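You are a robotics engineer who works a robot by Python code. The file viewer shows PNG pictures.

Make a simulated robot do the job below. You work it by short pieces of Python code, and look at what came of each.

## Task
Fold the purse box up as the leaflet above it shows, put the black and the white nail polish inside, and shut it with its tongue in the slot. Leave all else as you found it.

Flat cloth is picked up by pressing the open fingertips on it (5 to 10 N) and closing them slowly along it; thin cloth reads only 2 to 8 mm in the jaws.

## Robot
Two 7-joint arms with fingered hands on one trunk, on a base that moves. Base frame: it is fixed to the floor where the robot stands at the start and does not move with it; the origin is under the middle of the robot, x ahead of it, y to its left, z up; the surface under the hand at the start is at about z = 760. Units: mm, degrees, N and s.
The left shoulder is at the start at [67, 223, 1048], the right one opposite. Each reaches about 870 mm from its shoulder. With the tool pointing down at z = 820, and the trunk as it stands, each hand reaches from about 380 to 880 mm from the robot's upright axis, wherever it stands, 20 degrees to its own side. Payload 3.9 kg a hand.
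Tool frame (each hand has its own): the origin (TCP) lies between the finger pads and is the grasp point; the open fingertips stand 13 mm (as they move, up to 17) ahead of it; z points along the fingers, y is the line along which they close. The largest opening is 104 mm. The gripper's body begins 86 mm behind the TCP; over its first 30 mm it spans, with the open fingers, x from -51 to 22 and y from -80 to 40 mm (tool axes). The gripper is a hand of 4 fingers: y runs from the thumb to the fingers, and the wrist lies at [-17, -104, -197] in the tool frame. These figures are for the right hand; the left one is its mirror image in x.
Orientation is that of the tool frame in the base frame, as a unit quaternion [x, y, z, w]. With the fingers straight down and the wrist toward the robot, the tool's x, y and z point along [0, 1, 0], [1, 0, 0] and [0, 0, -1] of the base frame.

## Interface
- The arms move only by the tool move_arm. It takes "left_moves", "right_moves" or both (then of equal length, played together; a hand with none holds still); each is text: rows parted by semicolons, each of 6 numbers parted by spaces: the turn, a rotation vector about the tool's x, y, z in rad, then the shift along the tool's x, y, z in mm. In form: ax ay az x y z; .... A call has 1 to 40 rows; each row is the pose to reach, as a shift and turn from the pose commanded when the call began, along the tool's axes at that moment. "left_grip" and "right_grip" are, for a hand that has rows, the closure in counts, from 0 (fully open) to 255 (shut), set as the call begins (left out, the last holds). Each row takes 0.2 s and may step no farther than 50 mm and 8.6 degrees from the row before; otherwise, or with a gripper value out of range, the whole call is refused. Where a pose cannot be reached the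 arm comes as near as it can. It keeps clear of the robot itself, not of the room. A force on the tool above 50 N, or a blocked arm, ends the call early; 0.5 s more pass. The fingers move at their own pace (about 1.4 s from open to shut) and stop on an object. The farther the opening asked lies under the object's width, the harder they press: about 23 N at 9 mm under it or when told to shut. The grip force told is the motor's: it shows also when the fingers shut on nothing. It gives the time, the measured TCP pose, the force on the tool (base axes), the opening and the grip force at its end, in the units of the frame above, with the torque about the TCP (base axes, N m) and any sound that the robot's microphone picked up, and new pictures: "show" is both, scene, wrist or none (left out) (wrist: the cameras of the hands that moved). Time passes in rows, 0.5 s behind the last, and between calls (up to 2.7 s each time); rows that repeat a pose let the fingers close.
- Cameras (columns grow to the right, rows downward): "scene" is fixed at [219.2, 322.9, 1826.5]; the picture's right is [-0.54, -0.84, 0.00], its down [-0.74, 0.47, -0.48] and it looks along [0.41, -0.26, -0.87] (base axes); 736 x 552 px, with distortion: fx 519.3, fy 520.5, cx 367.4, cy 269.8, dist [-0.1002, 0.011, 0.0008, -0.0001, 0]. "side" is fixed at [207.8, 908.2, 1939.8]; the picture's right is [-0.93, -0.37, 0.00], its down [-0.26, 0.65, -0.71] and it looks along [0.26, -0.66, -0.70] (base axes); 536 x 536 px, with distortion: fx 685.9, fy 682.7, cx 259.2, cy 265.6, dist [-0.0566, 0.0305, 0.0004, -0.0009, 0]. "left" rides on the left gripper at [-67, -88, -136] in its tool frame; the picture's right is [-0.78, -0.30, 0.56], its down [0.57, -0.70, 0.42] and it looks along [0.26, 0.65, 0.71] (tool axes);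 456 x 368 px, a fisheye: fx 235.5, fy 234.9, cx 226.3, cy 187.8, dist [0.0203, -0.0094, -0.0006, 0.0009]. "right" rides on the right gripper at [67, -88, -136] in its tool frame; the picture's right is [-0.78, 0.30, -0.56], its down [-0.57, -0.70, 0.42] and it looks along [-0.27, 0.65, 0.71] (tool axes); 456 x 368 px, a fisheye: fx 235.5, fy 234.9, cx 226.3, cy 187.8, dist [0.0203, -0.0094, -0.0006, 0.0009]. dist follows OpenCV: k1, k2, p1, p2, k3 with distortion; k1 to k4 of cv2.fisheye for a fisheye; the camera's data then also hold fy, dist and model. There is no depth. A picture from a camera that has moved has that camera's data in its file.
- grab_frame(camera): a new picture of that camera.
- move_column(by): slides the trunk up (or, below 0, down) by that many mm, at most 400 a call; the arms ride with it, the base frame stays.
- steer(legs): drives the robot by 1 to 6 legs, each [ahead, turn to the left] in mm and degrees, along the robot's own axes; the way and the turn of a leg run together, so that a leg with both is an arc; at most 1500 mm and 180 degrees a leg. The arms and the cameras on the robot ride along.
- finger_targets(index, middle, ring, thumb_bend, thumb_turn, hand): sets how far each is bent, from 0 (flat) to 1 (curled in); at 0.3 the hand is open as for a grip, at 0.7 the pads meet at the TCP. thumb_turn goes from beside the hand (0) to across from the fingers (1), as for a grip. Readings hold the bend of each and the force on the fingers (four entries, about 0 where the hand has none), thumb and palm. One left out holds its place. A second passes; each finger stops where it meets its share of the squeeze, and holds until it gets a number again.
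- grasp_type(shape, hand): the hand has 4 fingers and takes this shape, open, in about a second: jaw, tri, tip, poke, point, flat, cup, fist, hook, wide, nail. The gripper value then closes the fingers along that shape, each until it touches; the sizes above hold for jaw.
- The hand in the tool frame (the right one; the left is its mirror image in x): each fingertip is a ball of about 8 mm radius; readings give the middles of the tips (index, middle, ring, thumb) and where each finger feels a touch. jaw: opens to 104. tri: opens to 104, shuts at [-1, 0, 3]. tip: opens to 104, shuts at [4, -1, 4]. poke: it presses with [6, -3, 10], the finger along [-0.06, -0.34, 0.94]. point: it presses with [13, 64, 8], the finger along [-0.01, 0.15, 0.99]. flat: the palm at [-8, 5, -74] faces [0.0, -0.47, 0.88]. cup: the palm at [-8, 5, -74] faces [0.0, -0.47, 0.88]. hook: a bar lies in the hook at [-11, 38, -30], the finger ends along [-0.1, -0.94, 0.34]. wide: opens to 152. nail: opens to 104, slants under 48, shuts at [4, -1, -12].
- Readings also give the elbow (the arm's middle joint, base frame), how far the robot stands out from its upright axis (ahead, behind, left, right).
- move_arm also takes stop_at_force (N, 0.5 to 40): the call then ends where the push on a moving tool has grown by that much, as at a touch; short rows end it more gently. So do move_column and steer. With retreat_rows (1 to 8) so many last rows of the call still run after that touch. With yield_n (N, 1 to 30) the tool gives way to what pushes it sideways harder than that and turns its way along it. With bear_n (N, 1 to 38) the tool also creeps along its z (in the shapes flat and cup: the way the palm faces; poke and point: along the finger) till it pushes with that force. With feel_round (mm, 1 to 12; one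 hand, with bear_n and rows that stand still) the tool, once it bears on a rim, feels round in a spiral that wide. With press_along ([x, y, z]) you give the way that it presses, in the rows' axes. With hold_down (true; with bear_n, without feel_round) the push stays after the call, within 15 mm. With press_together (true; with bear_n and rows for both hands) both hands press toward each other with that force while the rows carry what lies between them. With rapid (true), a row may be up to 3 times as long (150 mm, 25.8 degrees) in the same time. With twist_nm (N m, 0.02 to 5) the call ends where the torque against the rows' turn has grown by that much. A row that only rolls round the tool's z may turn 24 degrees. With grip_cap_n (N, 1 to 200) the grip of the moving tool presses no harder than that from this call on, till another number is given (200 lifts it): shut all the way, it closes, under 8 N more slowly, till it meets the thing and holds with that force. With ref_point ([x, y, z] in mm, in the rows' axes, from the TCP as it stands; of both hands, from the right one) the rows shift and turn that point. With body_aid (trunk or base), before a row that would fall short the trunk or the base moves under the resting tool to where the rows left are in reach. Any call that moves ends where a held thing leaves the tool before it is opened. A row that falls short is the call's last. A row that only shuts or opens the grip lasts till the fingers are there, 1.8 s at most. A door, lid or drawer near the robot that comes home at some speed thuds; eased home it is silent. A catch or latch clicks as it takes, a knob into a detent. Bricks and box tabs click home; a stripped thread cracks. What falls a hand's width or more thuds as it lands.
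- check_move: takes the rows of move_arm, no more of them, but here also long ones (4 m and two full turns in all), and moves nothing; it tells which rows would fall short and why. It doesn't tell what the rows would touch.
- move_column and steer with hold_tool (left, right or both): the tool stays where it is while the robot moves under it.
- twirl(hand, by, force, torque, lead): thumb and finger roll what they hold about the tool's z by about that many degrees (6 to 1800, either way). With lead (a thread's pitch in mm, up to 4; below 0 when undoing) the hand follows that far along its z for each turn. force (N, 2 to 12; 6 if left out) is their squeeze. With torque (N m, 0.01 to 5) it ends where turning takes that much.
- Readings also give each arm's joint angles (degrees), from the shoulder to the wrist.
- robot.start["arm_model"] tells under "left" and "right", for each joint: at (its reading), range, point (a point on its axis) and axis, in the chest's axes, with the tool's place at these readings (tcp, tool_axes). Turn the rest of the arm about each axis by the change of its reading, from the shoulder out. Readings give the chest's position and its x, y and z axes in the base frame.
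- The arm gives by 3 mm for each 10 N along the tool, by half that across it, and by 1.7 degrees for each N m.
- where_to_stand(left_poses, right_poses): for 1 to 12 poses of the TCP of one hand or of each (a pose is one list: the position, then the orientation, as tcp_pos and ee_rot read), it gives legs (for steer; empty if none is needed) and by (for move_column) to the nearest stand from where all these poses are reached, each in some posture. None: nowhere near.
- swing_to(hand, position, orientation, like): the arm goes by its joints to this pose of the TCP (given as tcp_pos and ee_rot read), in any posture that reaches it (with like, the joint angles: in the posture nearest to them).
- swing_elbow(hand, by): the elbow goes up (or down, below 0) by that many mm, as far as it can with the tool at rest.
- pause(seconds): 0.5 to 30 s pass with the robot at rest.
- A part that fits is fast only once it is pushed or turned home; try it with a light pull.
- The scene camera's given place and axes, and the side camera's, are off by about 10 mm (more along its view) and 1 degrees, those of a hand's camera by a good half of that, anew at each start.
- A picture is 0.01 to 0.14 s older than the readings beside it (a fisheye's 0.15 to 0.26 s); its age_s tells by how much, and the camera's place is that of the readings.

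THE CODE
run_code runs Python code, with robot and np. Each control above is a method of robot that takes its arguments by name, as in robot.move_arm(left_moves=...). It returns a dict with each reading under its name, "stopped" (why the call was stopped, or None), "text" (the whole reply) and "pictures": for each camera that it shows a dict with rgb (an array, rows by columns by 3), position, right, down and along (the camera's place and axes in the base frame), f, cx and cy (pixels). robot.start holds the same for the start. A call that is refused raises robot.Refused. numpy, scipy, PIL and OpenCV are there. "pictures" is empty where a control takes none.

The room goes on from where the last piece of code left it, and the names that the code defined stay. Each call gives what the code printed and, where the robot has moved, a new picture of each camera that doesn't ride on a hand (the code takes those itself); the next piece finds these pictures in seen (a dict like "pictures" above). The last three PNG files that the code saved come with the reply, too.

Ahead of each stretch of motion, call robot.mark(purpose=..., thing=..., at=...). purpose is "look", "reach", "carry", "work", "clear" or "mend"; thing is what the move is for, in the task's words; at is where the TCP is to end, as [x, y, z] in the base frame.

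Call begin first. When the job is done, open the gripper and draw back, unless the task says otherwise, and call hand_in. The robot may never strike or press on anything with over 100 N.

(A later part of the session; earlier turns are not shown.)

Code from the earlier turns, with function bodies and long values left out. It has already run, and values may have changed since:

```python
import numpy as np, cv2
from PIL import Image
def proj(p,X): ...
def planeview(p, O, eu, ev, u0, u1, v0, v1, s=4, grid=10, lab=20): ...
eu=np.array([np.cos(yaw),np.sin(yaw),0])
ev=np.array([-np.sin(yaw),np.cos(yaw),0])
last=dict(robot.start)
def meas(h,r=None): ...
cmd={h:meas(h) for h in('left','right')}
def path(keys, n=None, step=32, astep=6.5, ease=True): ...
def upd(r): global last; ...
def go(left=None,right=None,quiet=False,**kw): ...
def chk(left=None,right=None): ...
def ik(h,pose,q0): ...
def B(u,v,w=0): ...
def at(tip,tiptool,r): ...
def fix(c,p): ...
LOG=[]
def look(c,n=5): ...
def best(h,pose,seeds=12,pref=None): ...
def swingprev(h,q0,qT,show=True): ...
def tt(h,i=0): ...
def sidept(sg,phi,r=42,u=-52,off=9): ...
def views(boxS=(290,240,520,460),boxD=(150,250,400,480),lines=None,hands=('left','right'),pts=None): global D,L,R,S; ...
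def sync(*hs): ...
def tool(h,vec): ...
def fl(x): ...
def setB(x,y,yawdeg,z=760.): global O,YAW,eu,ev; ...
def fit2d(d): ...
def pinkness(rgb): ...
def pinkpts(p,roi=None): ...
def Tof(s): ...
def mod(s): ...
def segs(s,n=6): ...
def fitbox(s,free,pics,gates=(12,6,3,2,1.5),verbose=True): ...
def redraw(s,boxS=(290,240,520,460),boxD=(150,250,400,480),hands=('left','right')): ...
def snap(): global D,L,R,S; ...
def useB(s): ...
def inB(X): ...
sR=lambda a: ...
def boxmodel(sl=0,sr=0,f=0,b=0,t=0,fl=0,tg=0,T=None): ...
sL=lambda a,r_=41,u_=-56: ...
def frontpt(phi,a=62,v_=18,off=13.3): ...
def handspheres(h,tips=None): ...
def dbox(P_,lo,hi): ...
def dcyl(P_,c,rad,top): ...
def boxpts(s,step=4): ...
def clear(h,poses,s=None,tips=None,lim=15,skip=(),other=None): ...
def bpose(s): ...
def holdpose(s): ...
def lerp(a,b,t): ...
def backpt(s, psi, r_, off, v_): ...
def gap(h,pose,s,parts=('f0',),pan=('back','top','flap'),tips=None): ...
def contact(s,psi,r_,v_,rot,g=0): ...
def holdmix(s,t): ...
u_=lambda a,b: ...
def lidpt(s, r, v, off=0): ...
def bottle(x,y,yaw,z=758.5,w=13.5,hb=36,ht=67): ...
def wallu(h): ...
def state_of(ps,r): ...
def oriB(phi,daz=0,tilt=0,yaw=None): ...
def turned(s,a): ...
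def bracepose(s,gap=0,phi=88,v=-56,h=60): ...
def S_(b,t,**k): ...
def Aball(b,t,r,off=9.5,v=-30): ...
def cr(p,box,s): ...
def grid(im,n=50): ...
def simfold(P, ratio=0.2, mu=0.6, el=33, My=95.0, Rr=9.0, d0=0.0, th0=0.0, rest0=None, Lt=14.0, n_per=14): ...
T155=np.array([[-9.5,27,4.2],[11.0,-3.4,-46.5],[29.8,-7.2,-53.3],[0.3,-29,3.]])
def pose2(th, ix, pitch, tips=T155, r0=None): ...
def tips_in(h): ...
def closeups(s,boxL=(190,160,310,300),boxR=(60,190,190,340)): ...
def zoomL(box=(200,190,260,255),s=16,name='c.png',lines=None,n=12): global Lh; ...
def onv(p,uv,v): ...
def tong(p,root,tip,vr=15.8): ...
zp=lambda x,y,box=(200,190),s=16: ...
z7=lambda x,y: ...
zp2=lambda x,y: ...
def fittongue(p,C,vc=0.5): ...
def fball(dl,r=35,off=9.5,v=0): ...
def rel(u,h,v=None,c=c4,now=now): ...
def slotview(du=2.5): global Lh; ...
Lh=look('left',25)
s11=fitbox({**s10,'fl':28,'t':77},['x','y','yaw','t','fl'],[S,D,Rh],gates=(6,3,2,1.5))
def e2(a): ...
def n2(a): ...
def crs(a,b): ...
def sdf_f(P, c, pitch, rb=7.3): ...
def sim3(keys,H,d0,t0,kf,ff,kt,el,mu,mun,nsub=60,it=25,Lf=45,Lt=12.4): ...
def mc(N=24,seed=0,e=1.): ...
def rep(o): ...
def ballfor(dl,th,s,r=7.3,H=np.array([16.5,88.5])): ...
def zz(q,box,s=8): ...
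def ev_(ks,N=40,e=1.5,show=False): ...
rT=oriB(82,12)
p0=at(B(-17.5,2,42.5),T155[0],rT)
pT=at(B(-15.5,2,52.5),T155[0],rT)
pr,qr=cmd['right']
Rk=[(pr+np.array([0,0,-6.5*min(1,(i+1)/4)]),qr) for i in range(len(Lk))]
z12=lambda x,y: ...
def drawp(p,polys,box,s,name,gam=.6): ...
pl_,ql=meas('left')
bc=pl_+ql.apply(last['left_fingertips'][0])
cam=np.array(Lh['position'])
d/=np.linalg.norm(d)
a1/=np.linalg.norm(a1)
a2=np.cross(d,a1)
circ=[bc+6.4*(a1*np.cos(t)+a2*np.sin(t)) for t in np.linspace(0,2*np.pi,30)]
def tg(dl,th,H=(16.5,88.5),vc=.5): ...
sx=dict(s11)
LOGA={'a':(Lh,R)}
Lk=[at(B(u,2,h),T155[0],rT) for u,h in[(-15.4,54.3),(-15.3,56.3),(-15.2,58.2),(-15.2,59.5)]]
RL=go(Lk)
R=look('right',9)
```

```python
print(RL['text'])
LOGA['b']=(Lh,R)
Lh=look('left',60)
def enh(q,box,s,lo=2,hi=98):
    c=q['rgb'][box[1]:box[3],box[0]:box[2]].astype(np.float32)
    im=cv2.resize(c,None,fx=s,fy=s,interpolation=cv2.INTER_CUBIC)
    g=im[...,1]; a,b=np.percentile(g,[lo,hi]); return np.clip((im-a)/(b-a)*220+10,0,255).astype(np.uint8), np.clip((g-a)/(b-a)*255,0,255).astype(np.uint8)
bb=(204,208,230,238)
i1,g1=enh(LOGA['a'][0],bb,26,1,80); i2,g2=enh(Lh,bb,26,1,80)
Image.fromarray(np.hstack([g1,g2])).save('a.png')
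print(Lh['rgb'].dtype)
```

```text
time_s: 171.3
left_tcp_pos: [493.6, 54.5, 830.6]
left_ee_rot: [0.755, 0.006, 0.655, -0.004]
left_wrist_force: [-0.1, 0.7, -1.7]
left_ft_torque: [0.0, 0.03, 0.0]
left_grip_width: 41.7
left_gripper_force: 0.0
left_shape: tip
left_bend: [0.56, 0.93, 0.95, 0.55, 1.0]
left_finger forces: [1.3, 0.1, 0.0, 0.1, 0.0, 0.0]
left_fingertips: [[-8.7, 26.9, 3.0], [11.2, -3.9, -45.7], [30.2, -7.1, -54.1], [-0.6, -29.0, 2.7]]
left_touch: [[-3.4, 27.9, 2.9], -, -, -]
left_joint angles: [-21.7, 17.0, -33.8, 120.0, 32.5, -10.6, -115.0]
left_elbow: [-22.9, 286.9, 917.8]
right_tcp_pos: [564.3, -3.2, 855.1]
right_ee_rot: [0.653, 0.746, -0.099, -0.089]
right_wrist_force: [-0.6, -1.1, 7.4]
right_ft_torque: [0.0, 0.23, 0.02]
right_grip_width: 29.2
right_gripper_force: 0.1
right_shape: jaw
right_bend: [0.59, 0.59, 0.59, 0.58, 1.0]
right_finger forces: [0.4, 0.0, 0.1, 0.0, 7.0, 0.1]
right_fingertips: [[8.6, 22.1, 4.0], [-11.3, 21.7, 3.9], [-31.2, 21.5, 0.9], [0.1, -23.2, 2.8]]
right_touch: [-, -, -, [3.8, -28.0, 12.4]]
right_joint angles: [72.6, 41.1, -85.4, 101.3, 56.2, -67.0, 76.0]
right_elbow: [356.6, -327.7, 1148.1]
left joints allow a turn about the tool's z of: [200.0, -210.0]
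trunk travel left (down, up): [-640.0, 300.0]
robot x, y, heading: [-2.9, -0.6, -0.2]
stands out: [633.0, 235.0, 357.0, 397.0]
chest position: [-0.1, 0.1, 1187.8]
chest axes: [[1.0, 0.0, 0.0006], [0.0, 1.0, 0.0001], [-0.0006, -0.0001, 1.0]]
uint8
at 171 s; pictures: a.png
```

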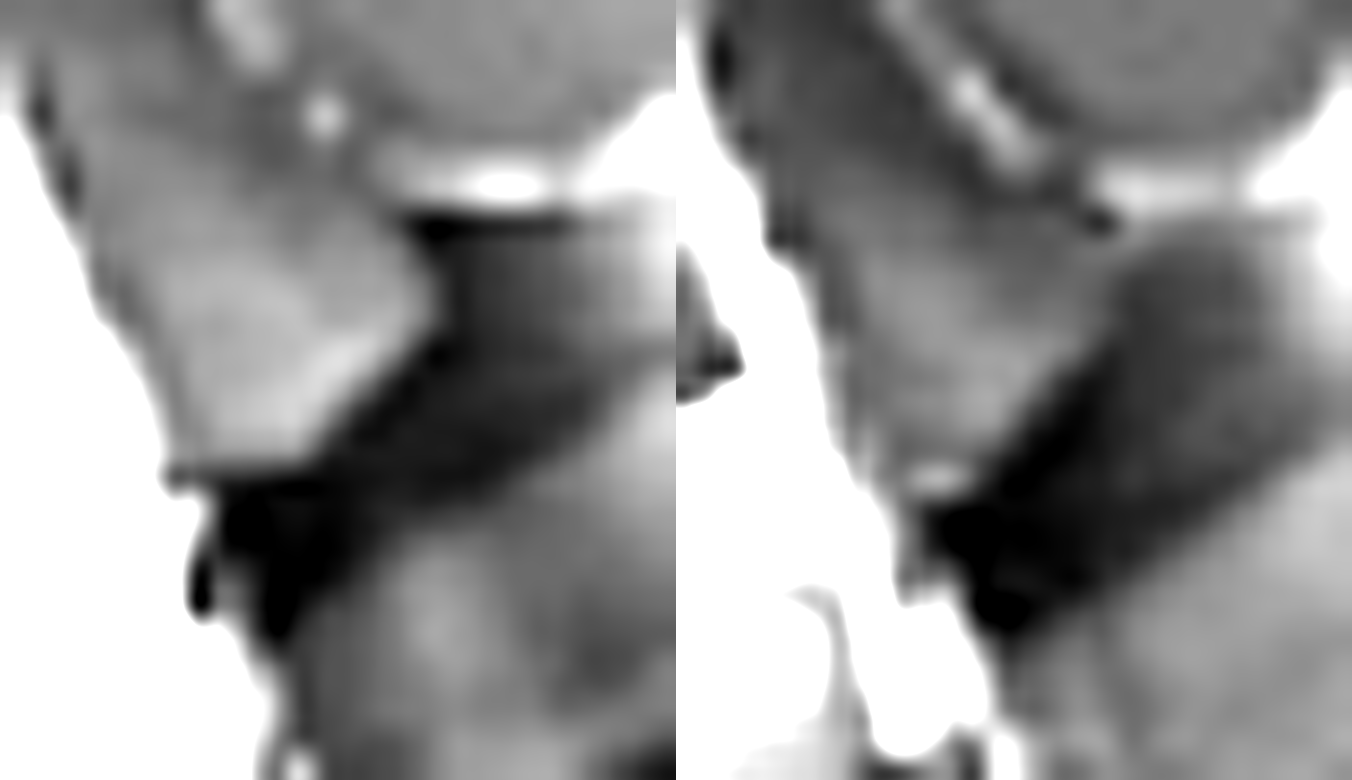

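```python
Lk=[at(B(u,2,h),T155[0],rT) for u,h in[(-14.7,60.4),(-14.1,61.3),(-13.6,62.1)]]
RL=go(Lk); tips_in('left'); print(np.round(inB(meas('left')[0]+meas('left')[1].apply(T155[0])),1), last['right_wrist_force'],last['right_tcp_pos'])
LOGA['b']=(Lh,R)
R=look('right',9); zoomL((190,170,260,260),12,'a.png',n=50)
i1,g1=enh(LOGA['b'][0],bb,26,1,80); i2,g2=enh(Lh,bb,26,1,80)
Image.fromarray(np.hstack([g1,g2])).save('b.png')
for k,(a,b) in LOGA.items():
    p,r=a['raw']['tool']; print(k,np.round(inB(p+r.apply(T155[0])),2))
```

```text
t 172.4 stopped: None
left p [495.1  55.1 833.3] dp [-1.31  0.12  0.21] dang 0.2 F [-1.4, 0.1, -3.0] ff [2.4, 0.0, 0.0, 0.0, 0.0, 0.0] w 40.1 J [-21.4, 16.9, -33.6, 120.1, 32.4, -11.1, -114.8]
{'left_touch': [[-3.9, 29.8, -0.2], None, None, None], 'right_touch': [[10.7, 16.0, 6.5], None, None, [2.9, -27.5, 12.4]], "left joints allow a turn about the tool's z of": [200.0, -210.0]}
left [array([-15.3,   2.1,  62.7]), array([-66.8,  22.3,  89.8]), array([-73. ,  24.3, 109.8]), array([-26.9,  56.6,  71.3])] [array([-17.8,  -1.6,  68.5]), None, None, None]
[-14.9   1.9  62.4] [-0.7, -0.9, 7.1] [564.3, -3.2, 855.5]
a [-15.94   1.71  51.73]
b [-16.13   0.99  59.65]
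at 172 s; pictures: scene, side, a.png, b.png
```

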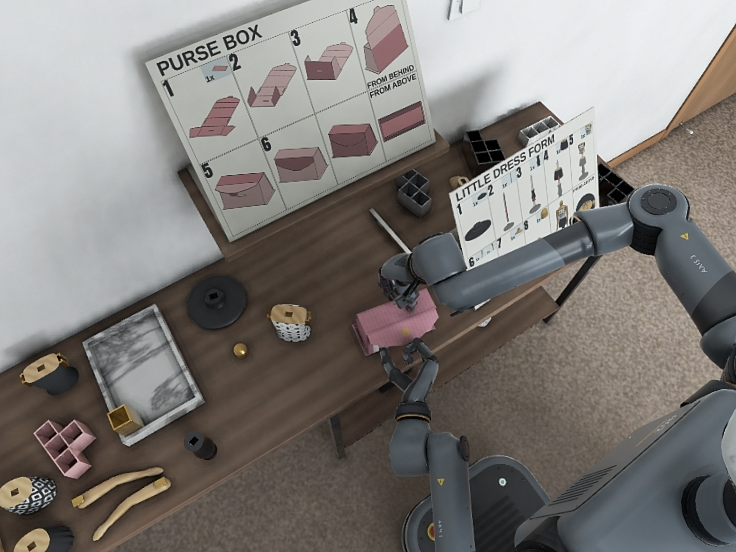

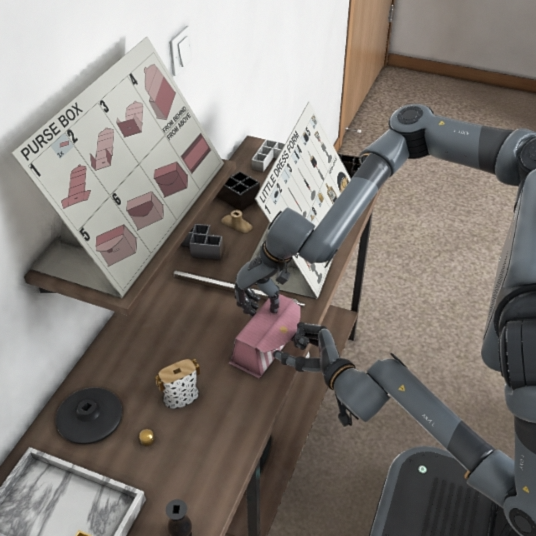

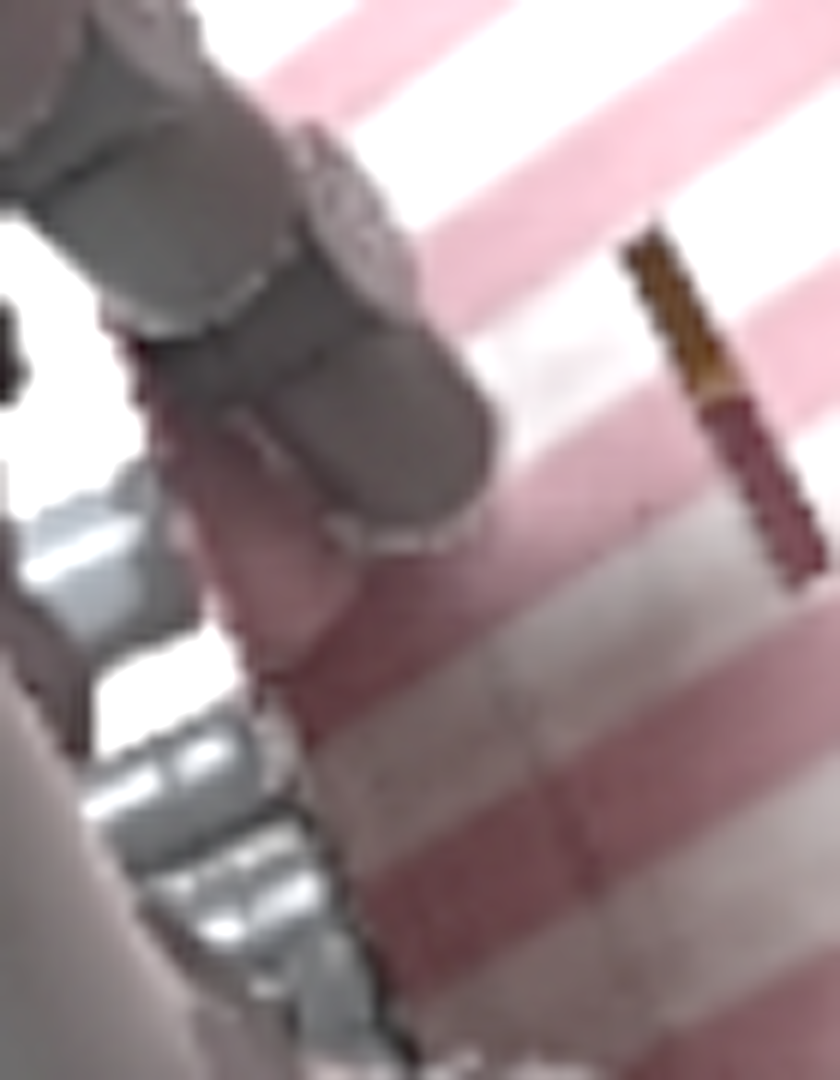

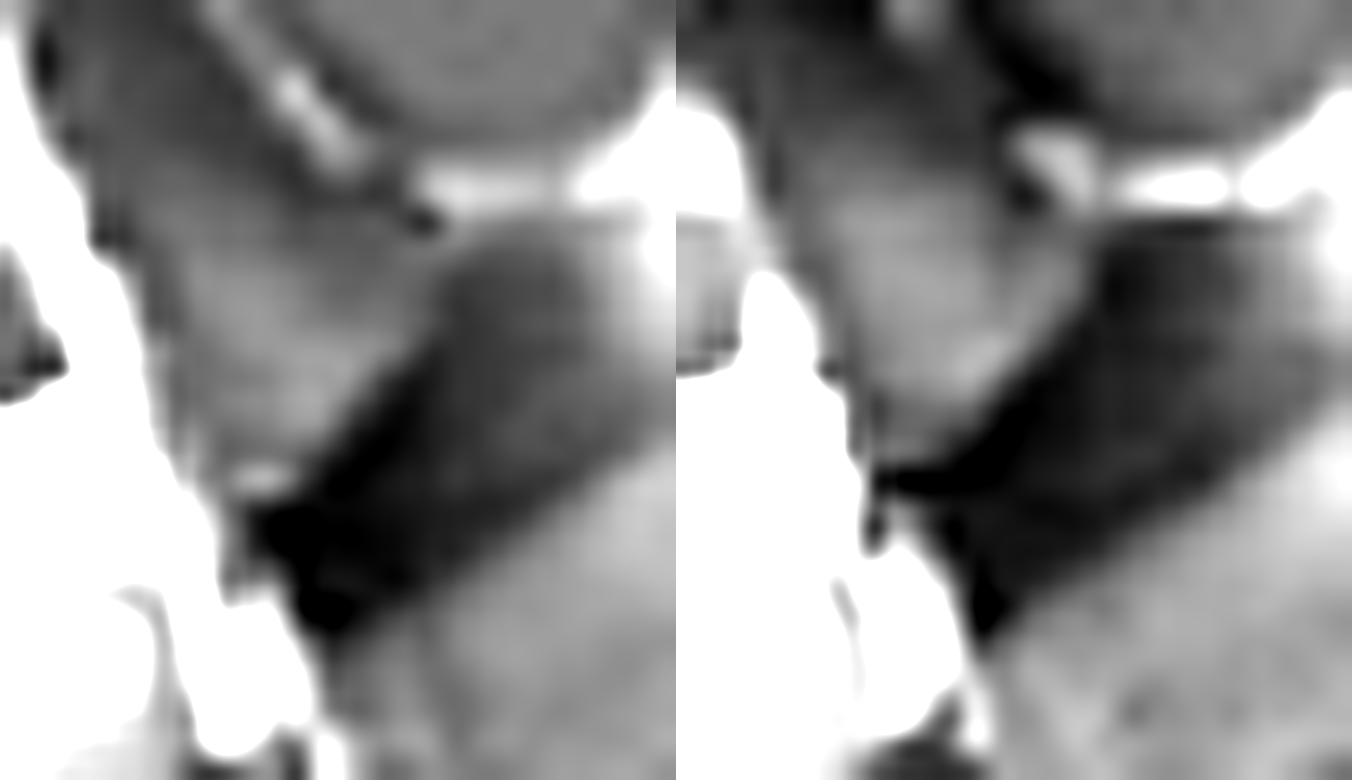

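```python
LOGA['c']=(Lh,R)
RL=upd(robot.pause(seconds=0.8)); print([l for l in RL['text'].split('\n') if 'force' in l or 'touch' in l or 'tips' in l]); tips_in('left')
Lh=look('left',50)
def pv(q,du=-20,s=24):
    # rectified to the plane u=du
    im=planeview(q,B(du,0,0),np.array([0,0,1.]),ev,50,85,-15,30,s=s,grid=5,lab=5)
    return np.clip((im/255.)**0.8*420,0,255).astype(np.uint8)
Image.fromarray(np.hstack([pv(LOG[351],s=16),pv(LOGA['a'][0],s=16)])).save('a.png')
Image.fromarray(np.hstack([pv(LOGA['b'][0],s=16),pv(Lh,s=16)])).save('b.png')
for q in(LOG[351],LOGA['a'][0],LOGA['b'][0],Lh): print(np.round(inB(np.array(q['position'])),1))
```

```text
['left_wrist_force: [-1.0, 0.0, -2.6]', 'left_mean force: [-1.09, 0.28, -2.38]', 'left_gripper_force: 0.1', 'left_finger forces: [2.0, 0.0, 0.1, 0.1, 0.0, 0.0]', 'left_fingertips: [[-9.2, 26.7, 3.8], [11.2, -3.9, -45.7], [30.2, -7.1, -54.1], [-0.6, -29.0, 2.7]]', 'left_touch: [[-2.7, 29.7, -0.1], -, -, -]', 'right_wrist_force: [-0.1, -1.2, 7.5]', 'right_mean force: [0.13, -0.54, 7.55]', 'right_gripper_force: 0.0', 'right_finger forces: [0.4, 0.1, 0.0, 0.0, 7.4, 0.0]', 'right_fingertips: [[8.6, 22.1, 4.0], [-11.3, 21.7, 3.9], [-31.2, 21.5, 0.9], [0.1, -23.2, 2.8]]', 'right_touch: [[10.8, 16.0, 7.0], -, -, [3.4, -27.7, 13.6]]']
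left [array([-15.3,   2.2,  62.6]), array([-66.8,  22.4,  89.7]), array([-73. ,  24.4, 109.7]), array([-26.9,  56.7,  71.2])] [array([-17.5,  -1.4,  69.6]), None, None, None]
[-186.1   92.8   34. ]
[-187.    83.6    9.1]
[-188.1   82.8   16.6]
[-185.4   83.2   20.4]
at 173 s; pictures: scene, side, a.png, b.png
```

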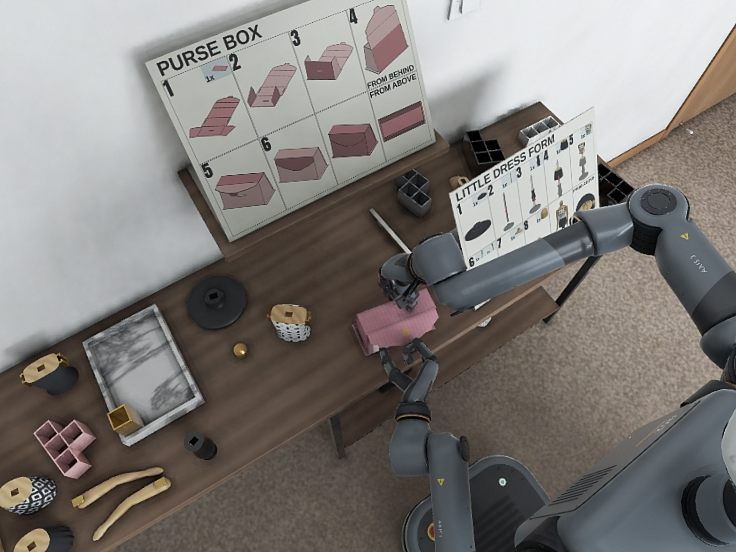

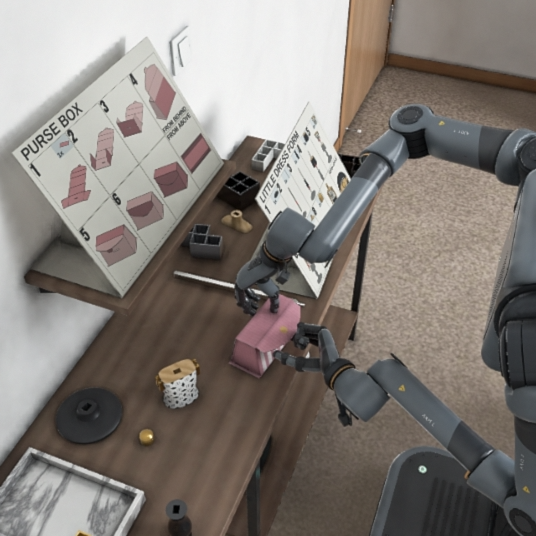

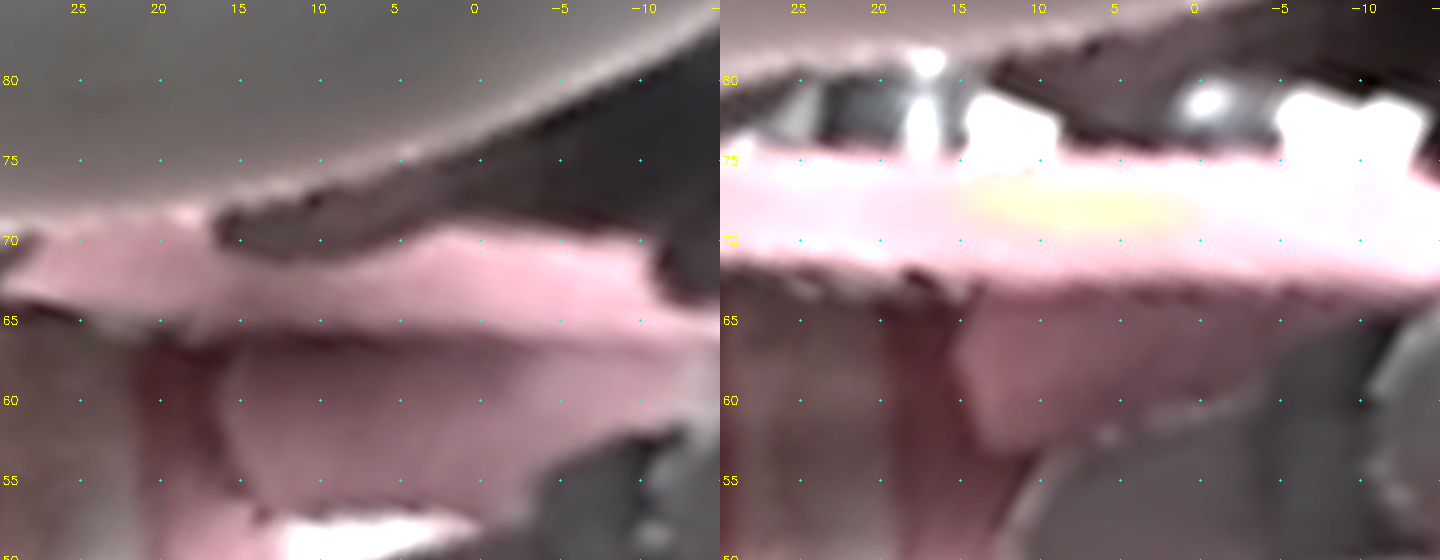

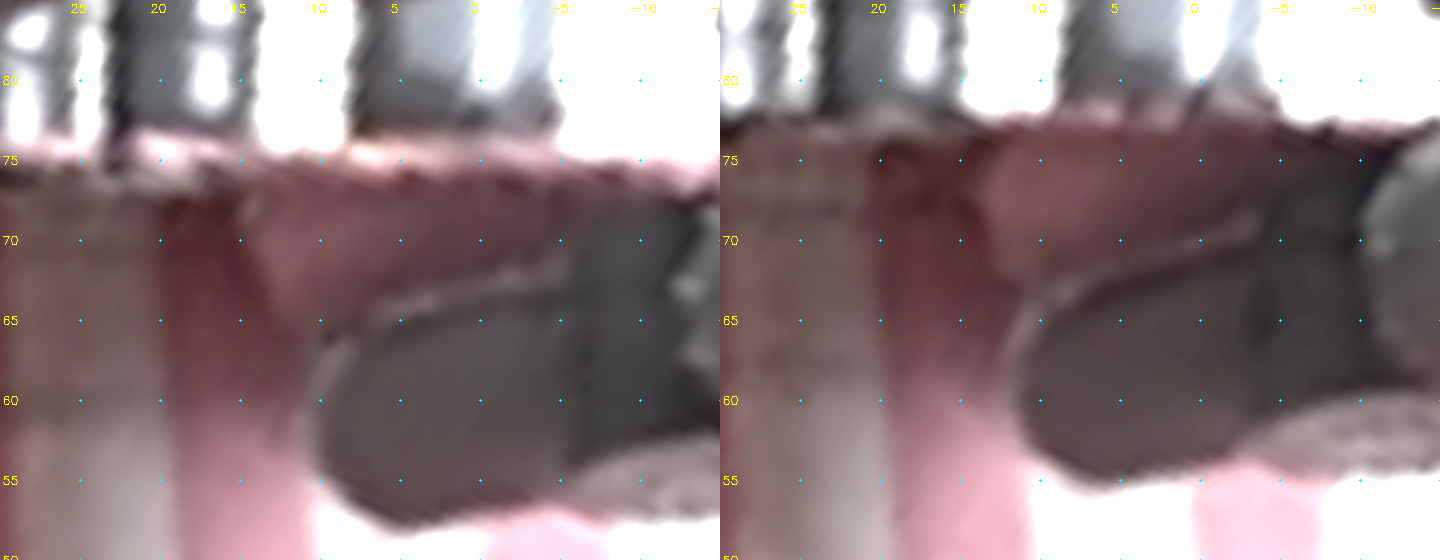

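```python
HGo=np.array([15.6,89.0]); LFo=46.8
def spur(ball,ang): 
    d=np.array([0,-np.sin(np.radians(ang)),np.cos(np.radians(ang))])*9.1
    return ball+d+[4.5,0,0],ball+d-[4.5,0,0]
def uh(w): return np.array([w@eu,w[2]])
def groove(r,dl,th,mid=np.array([11,8,4.]),mang=14,ix=T155[0],iang=-6):
    iu,il=spur(ix,iang); mu_,ml=spur(mid,mang)
    f=lambda t:uh(r.apply(t-ix))
    Q=HGo+LFo*e2(dl); nF=n2(dl); nT=n2(dl+th)
    sm=min(f(ml)@nF,f(mu_)@nF,f(mid)@nF-6.4); si=min(f(iu)@nT,f(il)@nT,-6.4)
    c=np.linalg.solve(np.array([nF,nT]),np.array([Q@nF-sm,Q@nT-si]))
    wall=lambda p:10+(p[1]-43.5)*0.164-p[0]
    tip=Q+12.6*e2(dl+th)
    return c,dict(s_nail=(c+f(iu)-Q)@e2(dl+th),s_ball=(c-Q)@e2(dl+th),r_mid=(c+f(ml)-HGo)@e2(dl),wall_i=min(wall(c+f(iu)),wall(c+f(il))),wall_tip=wall(tip),tip_h=tip[1],ballgap=-6.4-si,vmid=r.apply(mid-ix)@ev)
for phi,daz in[(82,12),(86,12),(90,12),(94,12),(90,5),(90,20),(82,20)]:
    c,d=groove(oriB(phi,daz),65,102); print(phi,daz,np.round(c,1),{k:round(float(v),1) for k,v in d.items()})
for dl,th in[(34,92),(40,98),(46,100),(52,102),(58,102),(62,102),(65,102),(68,102)]:
    c,d=groove(oriB(88,12),dl,th); print(dl,th,np.round(c,1),{k:round(float(v),1) for k,v in d.items()})
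```

```text
82 12 [-6.3 40.5] {'s_nail': 7.9, 's_ball': -0.7, 'r_mid': 37.3, 'wall_i': 6.5, 'wall_tip': 1.9, 'tip_h': 43.8, 'ballgap': 0.0, 'vmid': 19.1}
86 12 [-5.1 40.2] {'s_nail': 8.8, 's_ball': 0.5, 'r_mid': 36.9, 'wall_i': 5.0, 'wall_tip': 1.9, 'tip_h': 43.8, 'ballgap': 0.0, 'vmid': 18.8}
90 12 [-3.9 39.9] {'s_nail': 9.6, 's_ball': 1.8, 'r_mid': 36.5, 'wall_i': 3.5, 'wall_tip': 1.9, 'tip_h': 43.8, 'ballgap': 0.0, 'vmid': 18.5}
94 12 [-2.8 39.1] {'s_nail': 10.3, 's_ball': 3.0, 'r_mid': 36.7, 'wall_i': 2.2, 'wall_tip': 1.9, 'tip_h': 43.8, 'ballgap': 0.6, 'vmid': 18.2}
90 5 [-6.3 40.5] {'s_nail': 7.1, 's_ball': -0.7, 'r_mid': 35.9, 'wall_i': 6.0, 'wall_tip': 1.9, 'tip_h': 43.8, 'ballgap': 0.0, 'vmid': 18.9}
90 20 [-1.  39.3] {'s_nail': 12.3, 's_ball': 4.8, 'r_mid': 37.2, 'wall_i': 0.7, 'wall_tip': 1.9, 'tip_h': 43.8, 'ballgap': 0.0, 'vmid': 17.8}
82 20 [-3.4 39.8] {'s_nail': 10.7, 's_ball': 2.3, 'r_mid': 38.1, 'wall_i': 3.7, 'wall_tip': 1.9, 'tip_h': 43.8, 'ballgap': 0.0, 'vmid': 18.8}
34 92 [-25.3  48.8] {'s_nail': 12.1, 's_ball': 10.1, 'r_mid': 43.8, 'wall_i': 26.5, 'wall_tip': 27.3, 'tip_h': 52.6, 'ballgap': 3.5, 'vmid': 18.7}
40 98 [-20.6  46.8] {'s_nail': 11.9, 's_ball': 7.9, 'r_mid': 41.3, 'wall_i': 21.5, 'wall_tip': 22.0, 'tip_h': 50.5, 'ballgap': 2.9, 'vmid': 18.7}
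46 100 [-16.6  44.7] {'s_nail': 11.5, 's_ball': 6.2, 'r_mid': 39.7, 'wall_i': 17.1, 'wall_tip': 17.2, 'tip_h': 48.3, 'ballgap': 2.2, 'vmid': 18.7}
52 102 [-12.6  43.1] {'s_nail': 11.0, 's_ball': 4.5, 'r_mid': 38.3, 'wall_i': 12.8, 'wall_tip': 12.4, 'tip_h': 46.6, 'ballgap': 1.4, 'vmid': 18.7}
58 102 [-8.8 41.6] {'s_nail': 10.2, 's_ball': 3.0, 'r_mid': 37.4, 'wall_i': 8.8, 'wall_tip': 7.6, 'tip_h': 45.0, 'ballgap': 0.7, 'vmid': 18.7}
62 102 [-6.2 40.8] {'s_nail': 9.7, 's_ball': 2.0, 'r_mid': 36.8, 'wall_i': 6.1, 'wall_tip': 4.4, 'tip_h': 44.2, 'ballgap': 0.2, 'vmid': 18.7}
65 102 [-4.5 40.1] {'s_nail': 9.2, 's_ball': 1.2, 'r_mid': 36.7, 'wall_i': 4.2, 'wall_tip': 1.9, 'tip_h': 43.8, 'ballgap': 0.0, 'vmid': 18.7}
68 102 [-2.7 39.3] {'s_nail': 8.6, 's_ball': 0.3, 'r_mid': 36.7, 'wall_i': 2.4, 'wall_tip': -0.5, 'tip_h': 43.4, 'ballgap': 0.0, 'vmid': 18.7}
at 173 s; pictures: none, as the robot has not moved
```

```python
rG=oriB(90,8)
k1=at(B(-15.3,2,57),T155[0],rT); k2=at(B(-19,1.5,51.5),T155[0],oriB(84,11)); k3=at(B(-31,0,50.5),T155[0],rG)
Lk=path([cmd['left'],k1,k2,k3],n=8)
r=chk(left=Lk+[at(B(-5,0,39),T155[0],rG),at(B(4,0,37),T155[0],rG)])
if 'every row' in r['text']:
    robot.mark(purpose='reach',thing='flap and tongue of the purse box (between two fingers)',at=list(map(float,k3[0])))
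    RL=go(Lk); tips_in('left')
    RL=upd(robot.finger_targets(middle=0.70,hand='left')); print([l for l in RL['text'].split('\n') if 'left_' in l and ('force' in l or 'touch' in l or 'tips' in l or 'bend' in l)]); tips_in('left')
    R=look('right',9); zoomL((170,150,270,270),9,'a.png',n=40)
    Image.fromarray(zz(R,(60,130,300,340),5)).save('b.png')
    im=planeview(Lh,B(-20,0,0),np.array([0,0,1.]),ev,35,85,-20,40,s=16,grid=5,lab=5); Image.fromarray(np.clip((im/255.)**0.8*400,0,255).astype(np.uint8)).save('c.png'); print(np.round(inB(np.array(Lh['position'])),1))
```

```text
every row is in reach
left fingertips at the last pose, as now bent (base frame): [[517.0, 23.0, 798.0], [468.0, 56.0, 818.0], [461.0, 60.0, 837.0], [519.0, 79.0, 807.0]]
t 175.2 stopped: None
left p [480.2  57.3 820.4] dp [ 0.71  0.58 -0.6 ] dang 0.6 F [-0.7, 0.1, -0.6] ff [0.1, 0.0, 0.0, 0.0, 0.0, 0.1] w 40.3 J [-16.3, 31.1, -41.7, 116.1, 37.2, 7.7, -115.2]
{'right_touch': [[11.4, 16.1, 6.1], None, None, [4.4, -26.9, 13.4]], "left joints allow a turn about the tool's z of": [70.0, -270.0]}
left [array([-30.2,  -1. ,  51.6]), array([-84.1,  23.9,  70.7]), array([-92.9,  25.9,  89.7]), array([-40. ,  55.9,  58.7])] []
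['left_wrist_force: [0.1, 1.2, 0.1]', 'left_mean force: [0.02, 0.23, -0.04]', 'left_gripper_force: 0.0', 'left_bend: [0.54, 0.89, 0.95, 0.55, 1.0]', 'left_finger forces: [0.0, 0.0, 0.0, 0.0, 0.0, 0.1]', 'left_fingertips: [[-7.9, 28.7, 3.9], [10.5, -1.2, -38.5], [30.2, -7.1, -54.1], [-0.6, -29.0, 2.7]]']
left [array([-30.1,  -0.8,  51.5]), array([-76.5,  22.4,  70. ]), array([-92.7,  25.9,  89.7]), array([-40. ,  56.1,  58.7])] []
[-190.7   93.3  -10.1]
at 176 s; pictures: scene, side, a.png, b.png, c.png
```

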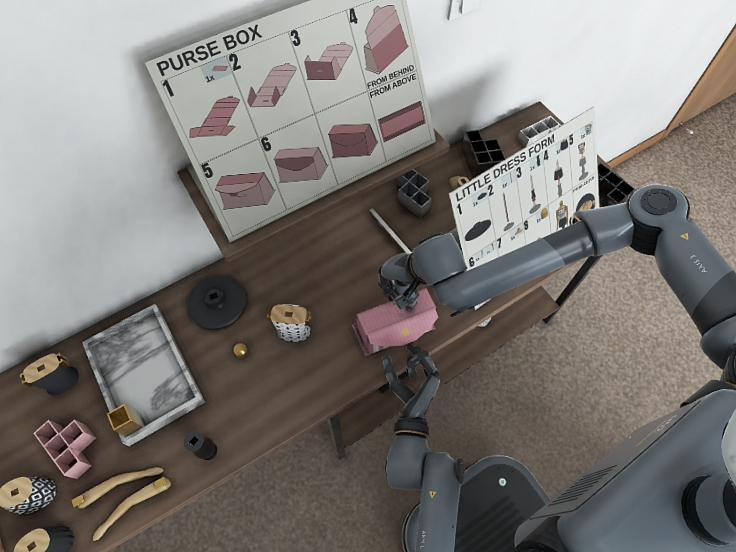

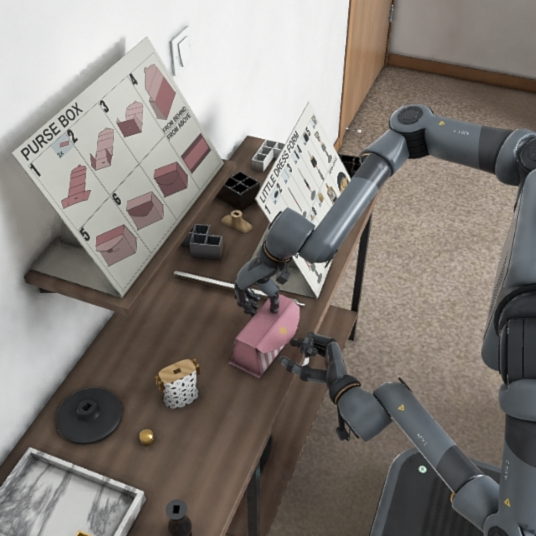

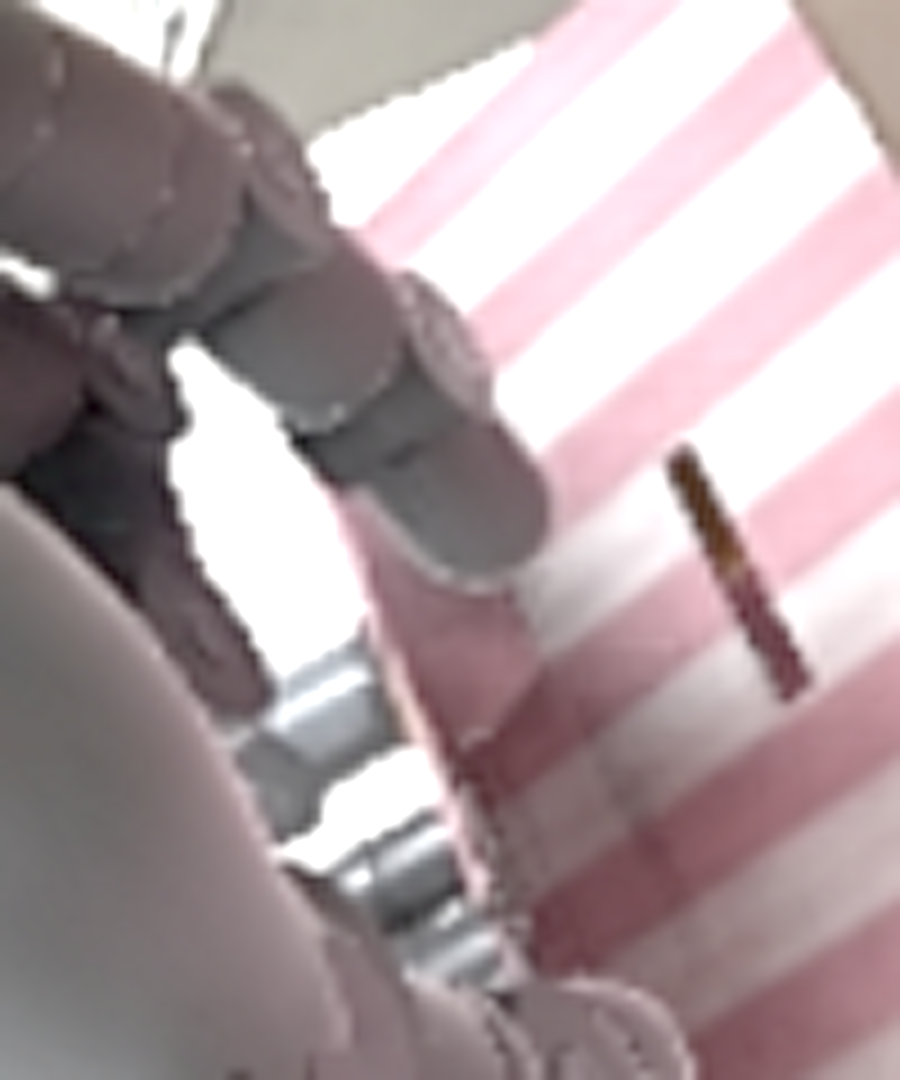

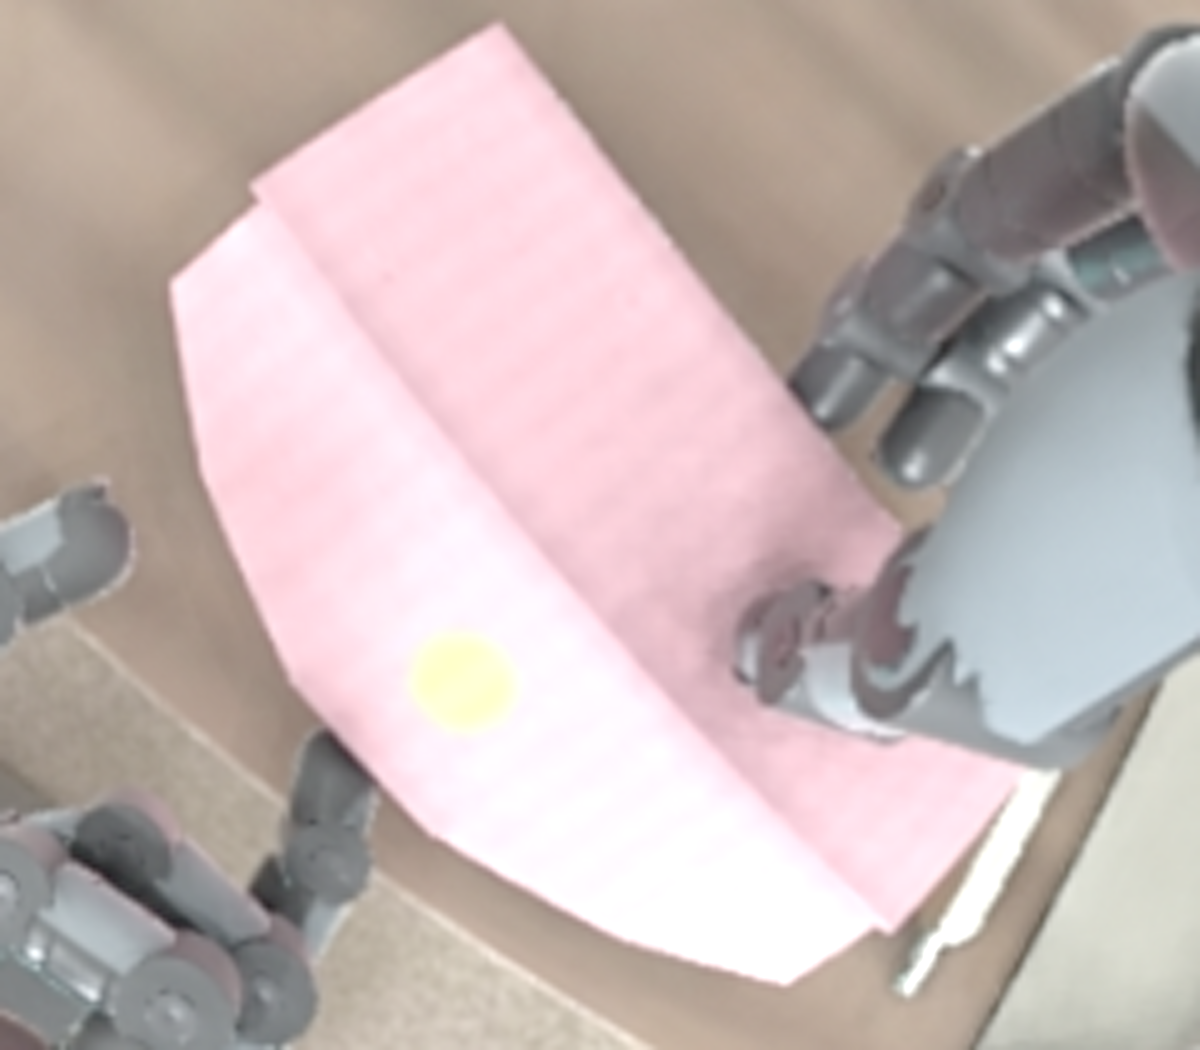

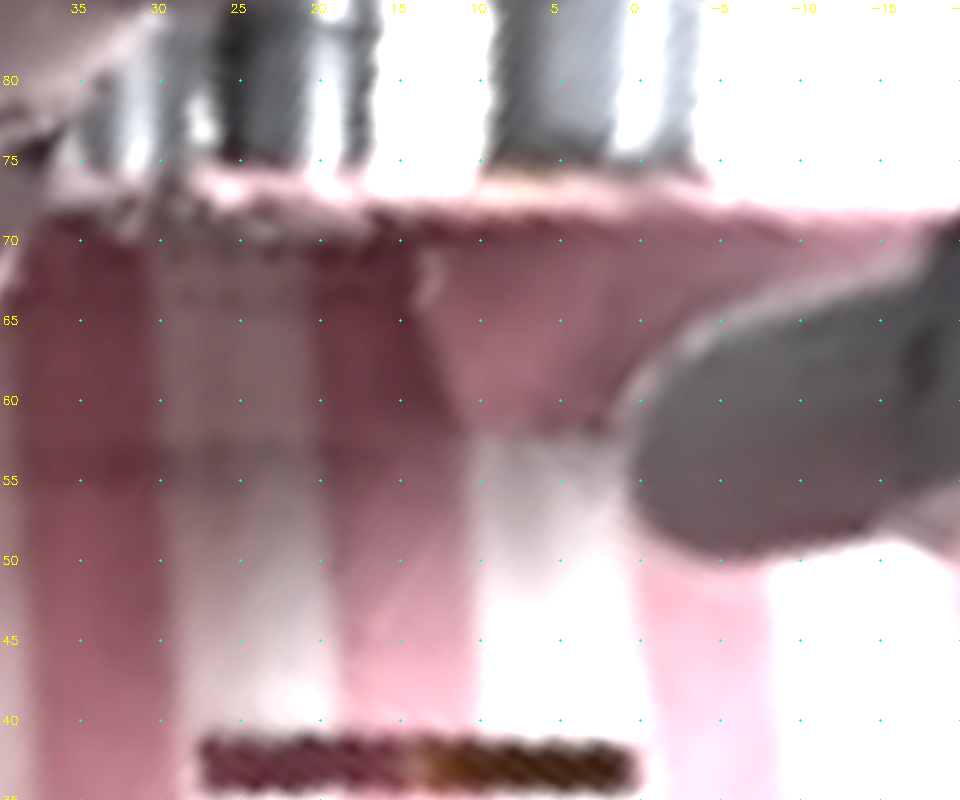

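```python
print(RL['text'])
g=robot.grab_frame(camera='left'); print(g.get('text'))
print([k for k in robot.start.keys()])
print(robot.start['text'][:3000] if 'text' in robot.start else '')
Image.fromarray(Lh['rgb']).resize((1368,1104),Image.LANCZOS).save('a.png')
Image.fromarray(R['rgb']).resize((1368,1104),Image.LANCZOS).save('b.png')
```

```text
time_s: 176.5
left_tcp_pos: [480.3, 57.4, 820.4]
left_ee_rot: [0.708, -0.017, 0.706, 0.018]
left_wrist_force: [0.1, 1.2, 0.1]
left_mean force: [0.02, 0.23, -0.04]
left_ft_torque: [0.04, -0.02, -0.04]
left_grip_width: 41.9
left_gripper_force: 0.0
left_shape: fingers
left_bend: [0.54, 0.89, 0.95, 0.55, 1.0]
left_finger forces: [0.0, 0.0, 0.0, 0.0, 0.0, 0.1]
left_fingertips: [[-7.9, 28.7, 3.9], [10.5, -1.2, -38.5], [30.2, -7.1, -54.1], [-0.6, -29.0, 2.7]]
left_joint angles: [-16.3, 31.1, -41.7, 116.1, 37.2, 7.6, -115.2]
left_elbow: [3.6, 352.2, 933.3]
right_tcp_pos: [564.4, -3.2, 855.4]
right_ee_rot: [0.653, 0.746, -0.099, -0.089]
right_wrist_force: [-0.1, -0.8, 6.4]
right_mean force: [0.2, -0.92, 7.25]
right_ft_torque: [-0.01, 0.19, 0.0]
right_grip_width: 27.5
right_gripper_force: 0.0
right_shape: jaw
right_bend: [0.59, 0.59, 0.59, 0.59, 1.0]
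right_finger forces: [0.7, 0.1, 0.1, 0.0, 7.1, 0.0]
right_fingertips: [[9.6, 21.8, 4.0], [-11.3, 21.7, 3.9], [-31.2, 21.5, 0.9], [0.1, -23.2, 2.8]]
right_touch: [[11.2, 16.2, 7.3], -, -, [3.8, -26.5, 13.4]]
right_joint angles: [72.6, 41.1, -85.4, 101.3, 56.2, -67.0, 76.0]
right_elbow: [356.6, -327.7, 1148.1]
trunk travel left (down, up): [-640.0, 300.0]
robot x, y, heading: [-2.9, -0.6, -0.2]
stands out: [633.0, 235.0, 429.0, 397.0]
chest position: [-0.2, 0.1, 1187.8]
chest axes: [[1.0, 0.0, 0.0007], [0.0, 1.0, 0.0001], [-0.0007, -0.0001, 1.0]]
taken
['stopped', 'text', 'time_s', 'left_tcp_pos', 'left_ee_rot', 'left_wrist_force', 'left_ft_torque', 'left_grip_width', 'left_gripper_force', 'left_shape', 'left_bend', 'left_finger forces', 'left_fingertips', 'left_joint angles', 'left_elbow', 'right_tcp_pos', 'right_ee_rot', 'right_wrist_force', 'right_ft_torque', 'right_grip_width', 'right_gripper_force', 'right_shape', 'right_bend', 'right_finger forces', 'right_fingertips', 'right_joint angles', 'right_elbow', 'trunk travel left (down, up)', 'robot x, y, heading', 'stands out', 'chest position', 'chest axes', 'pictures', 'arm_model']
time_s: 0.0
left_tcp_pos: [424.7, 434.1, 905.3]
left_ee_rot: [0.707, 0.707, 0.0, 0.001]
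left_wrist_force: [-0.2, 0.4, -0.5]
left_ft_torque: [-0.05, -0.01, 0.01]
left_grip_width: 103.8
left_gripper_force: 0.0
left_shape: jaw
left_bend: [0.3, 0.3, 0.3, 0.3, 0.98]
left_finger forces: [0.0, 0.1, 0.0, 0.0, 0.0, 0.0]
left_fingertips: [[-11.5, 59.8, 3.7], [11.4, 60.1, 3.8], [34.6, 60.0, 0.6], [0.2, -60.1, 0.9]]
left_joint angles: [-9.6, 49.8, 34.9, 135.8, 60.3, -96.3, 15.1]
left_elbow: [52.2, 457.3, 872.2]
right_tcp_pos: [463.6, -13.8, 931.2]
right_ee_rot: [0.707, 0.707, 0.0, 0.0]
right_wrist_force: [0.7, -0.6, -0.8]
right_ft_torque: [0.0, 0.02, 0.0]
right_grip_width: 103.4
right_gripper_force: 0.1
right_shape: jaw
right_bend: [0.3, 0.3, 0.3, 0.3, 0.98]
right_finger forces: [0.0, 0.0, 0.0, 0.0, 0.1, 0.0]
right_fingertips: [[12.7, 59.1, 3.3], [-10.7, 59.9, 3.9], [-35.1, 58.8, 0.4], [0.8, -59.7, 1.7]]
right_joint angles: [79.9, 53.0, -54.1, 118.6, -117.2, 96.2, -103.5]
right_elbow: [337.2, -366.7, 1083.7]
trunk travel left (down, up): [-500.0, 440.0]
robot x, y, heading: [-2.9, -0.6, -0.2]
stands out: [542.0, 235.0, 529.0, 437.0]
chest position: [0.6, 0.2, 1046.9]
chest axes: [[1.0, 0.0, -0.0001], [0.0, 1.0, -0.0001], [0.0001, 0.0001, 1.0]]
at 176 s; pictures: a.png, b.png
```

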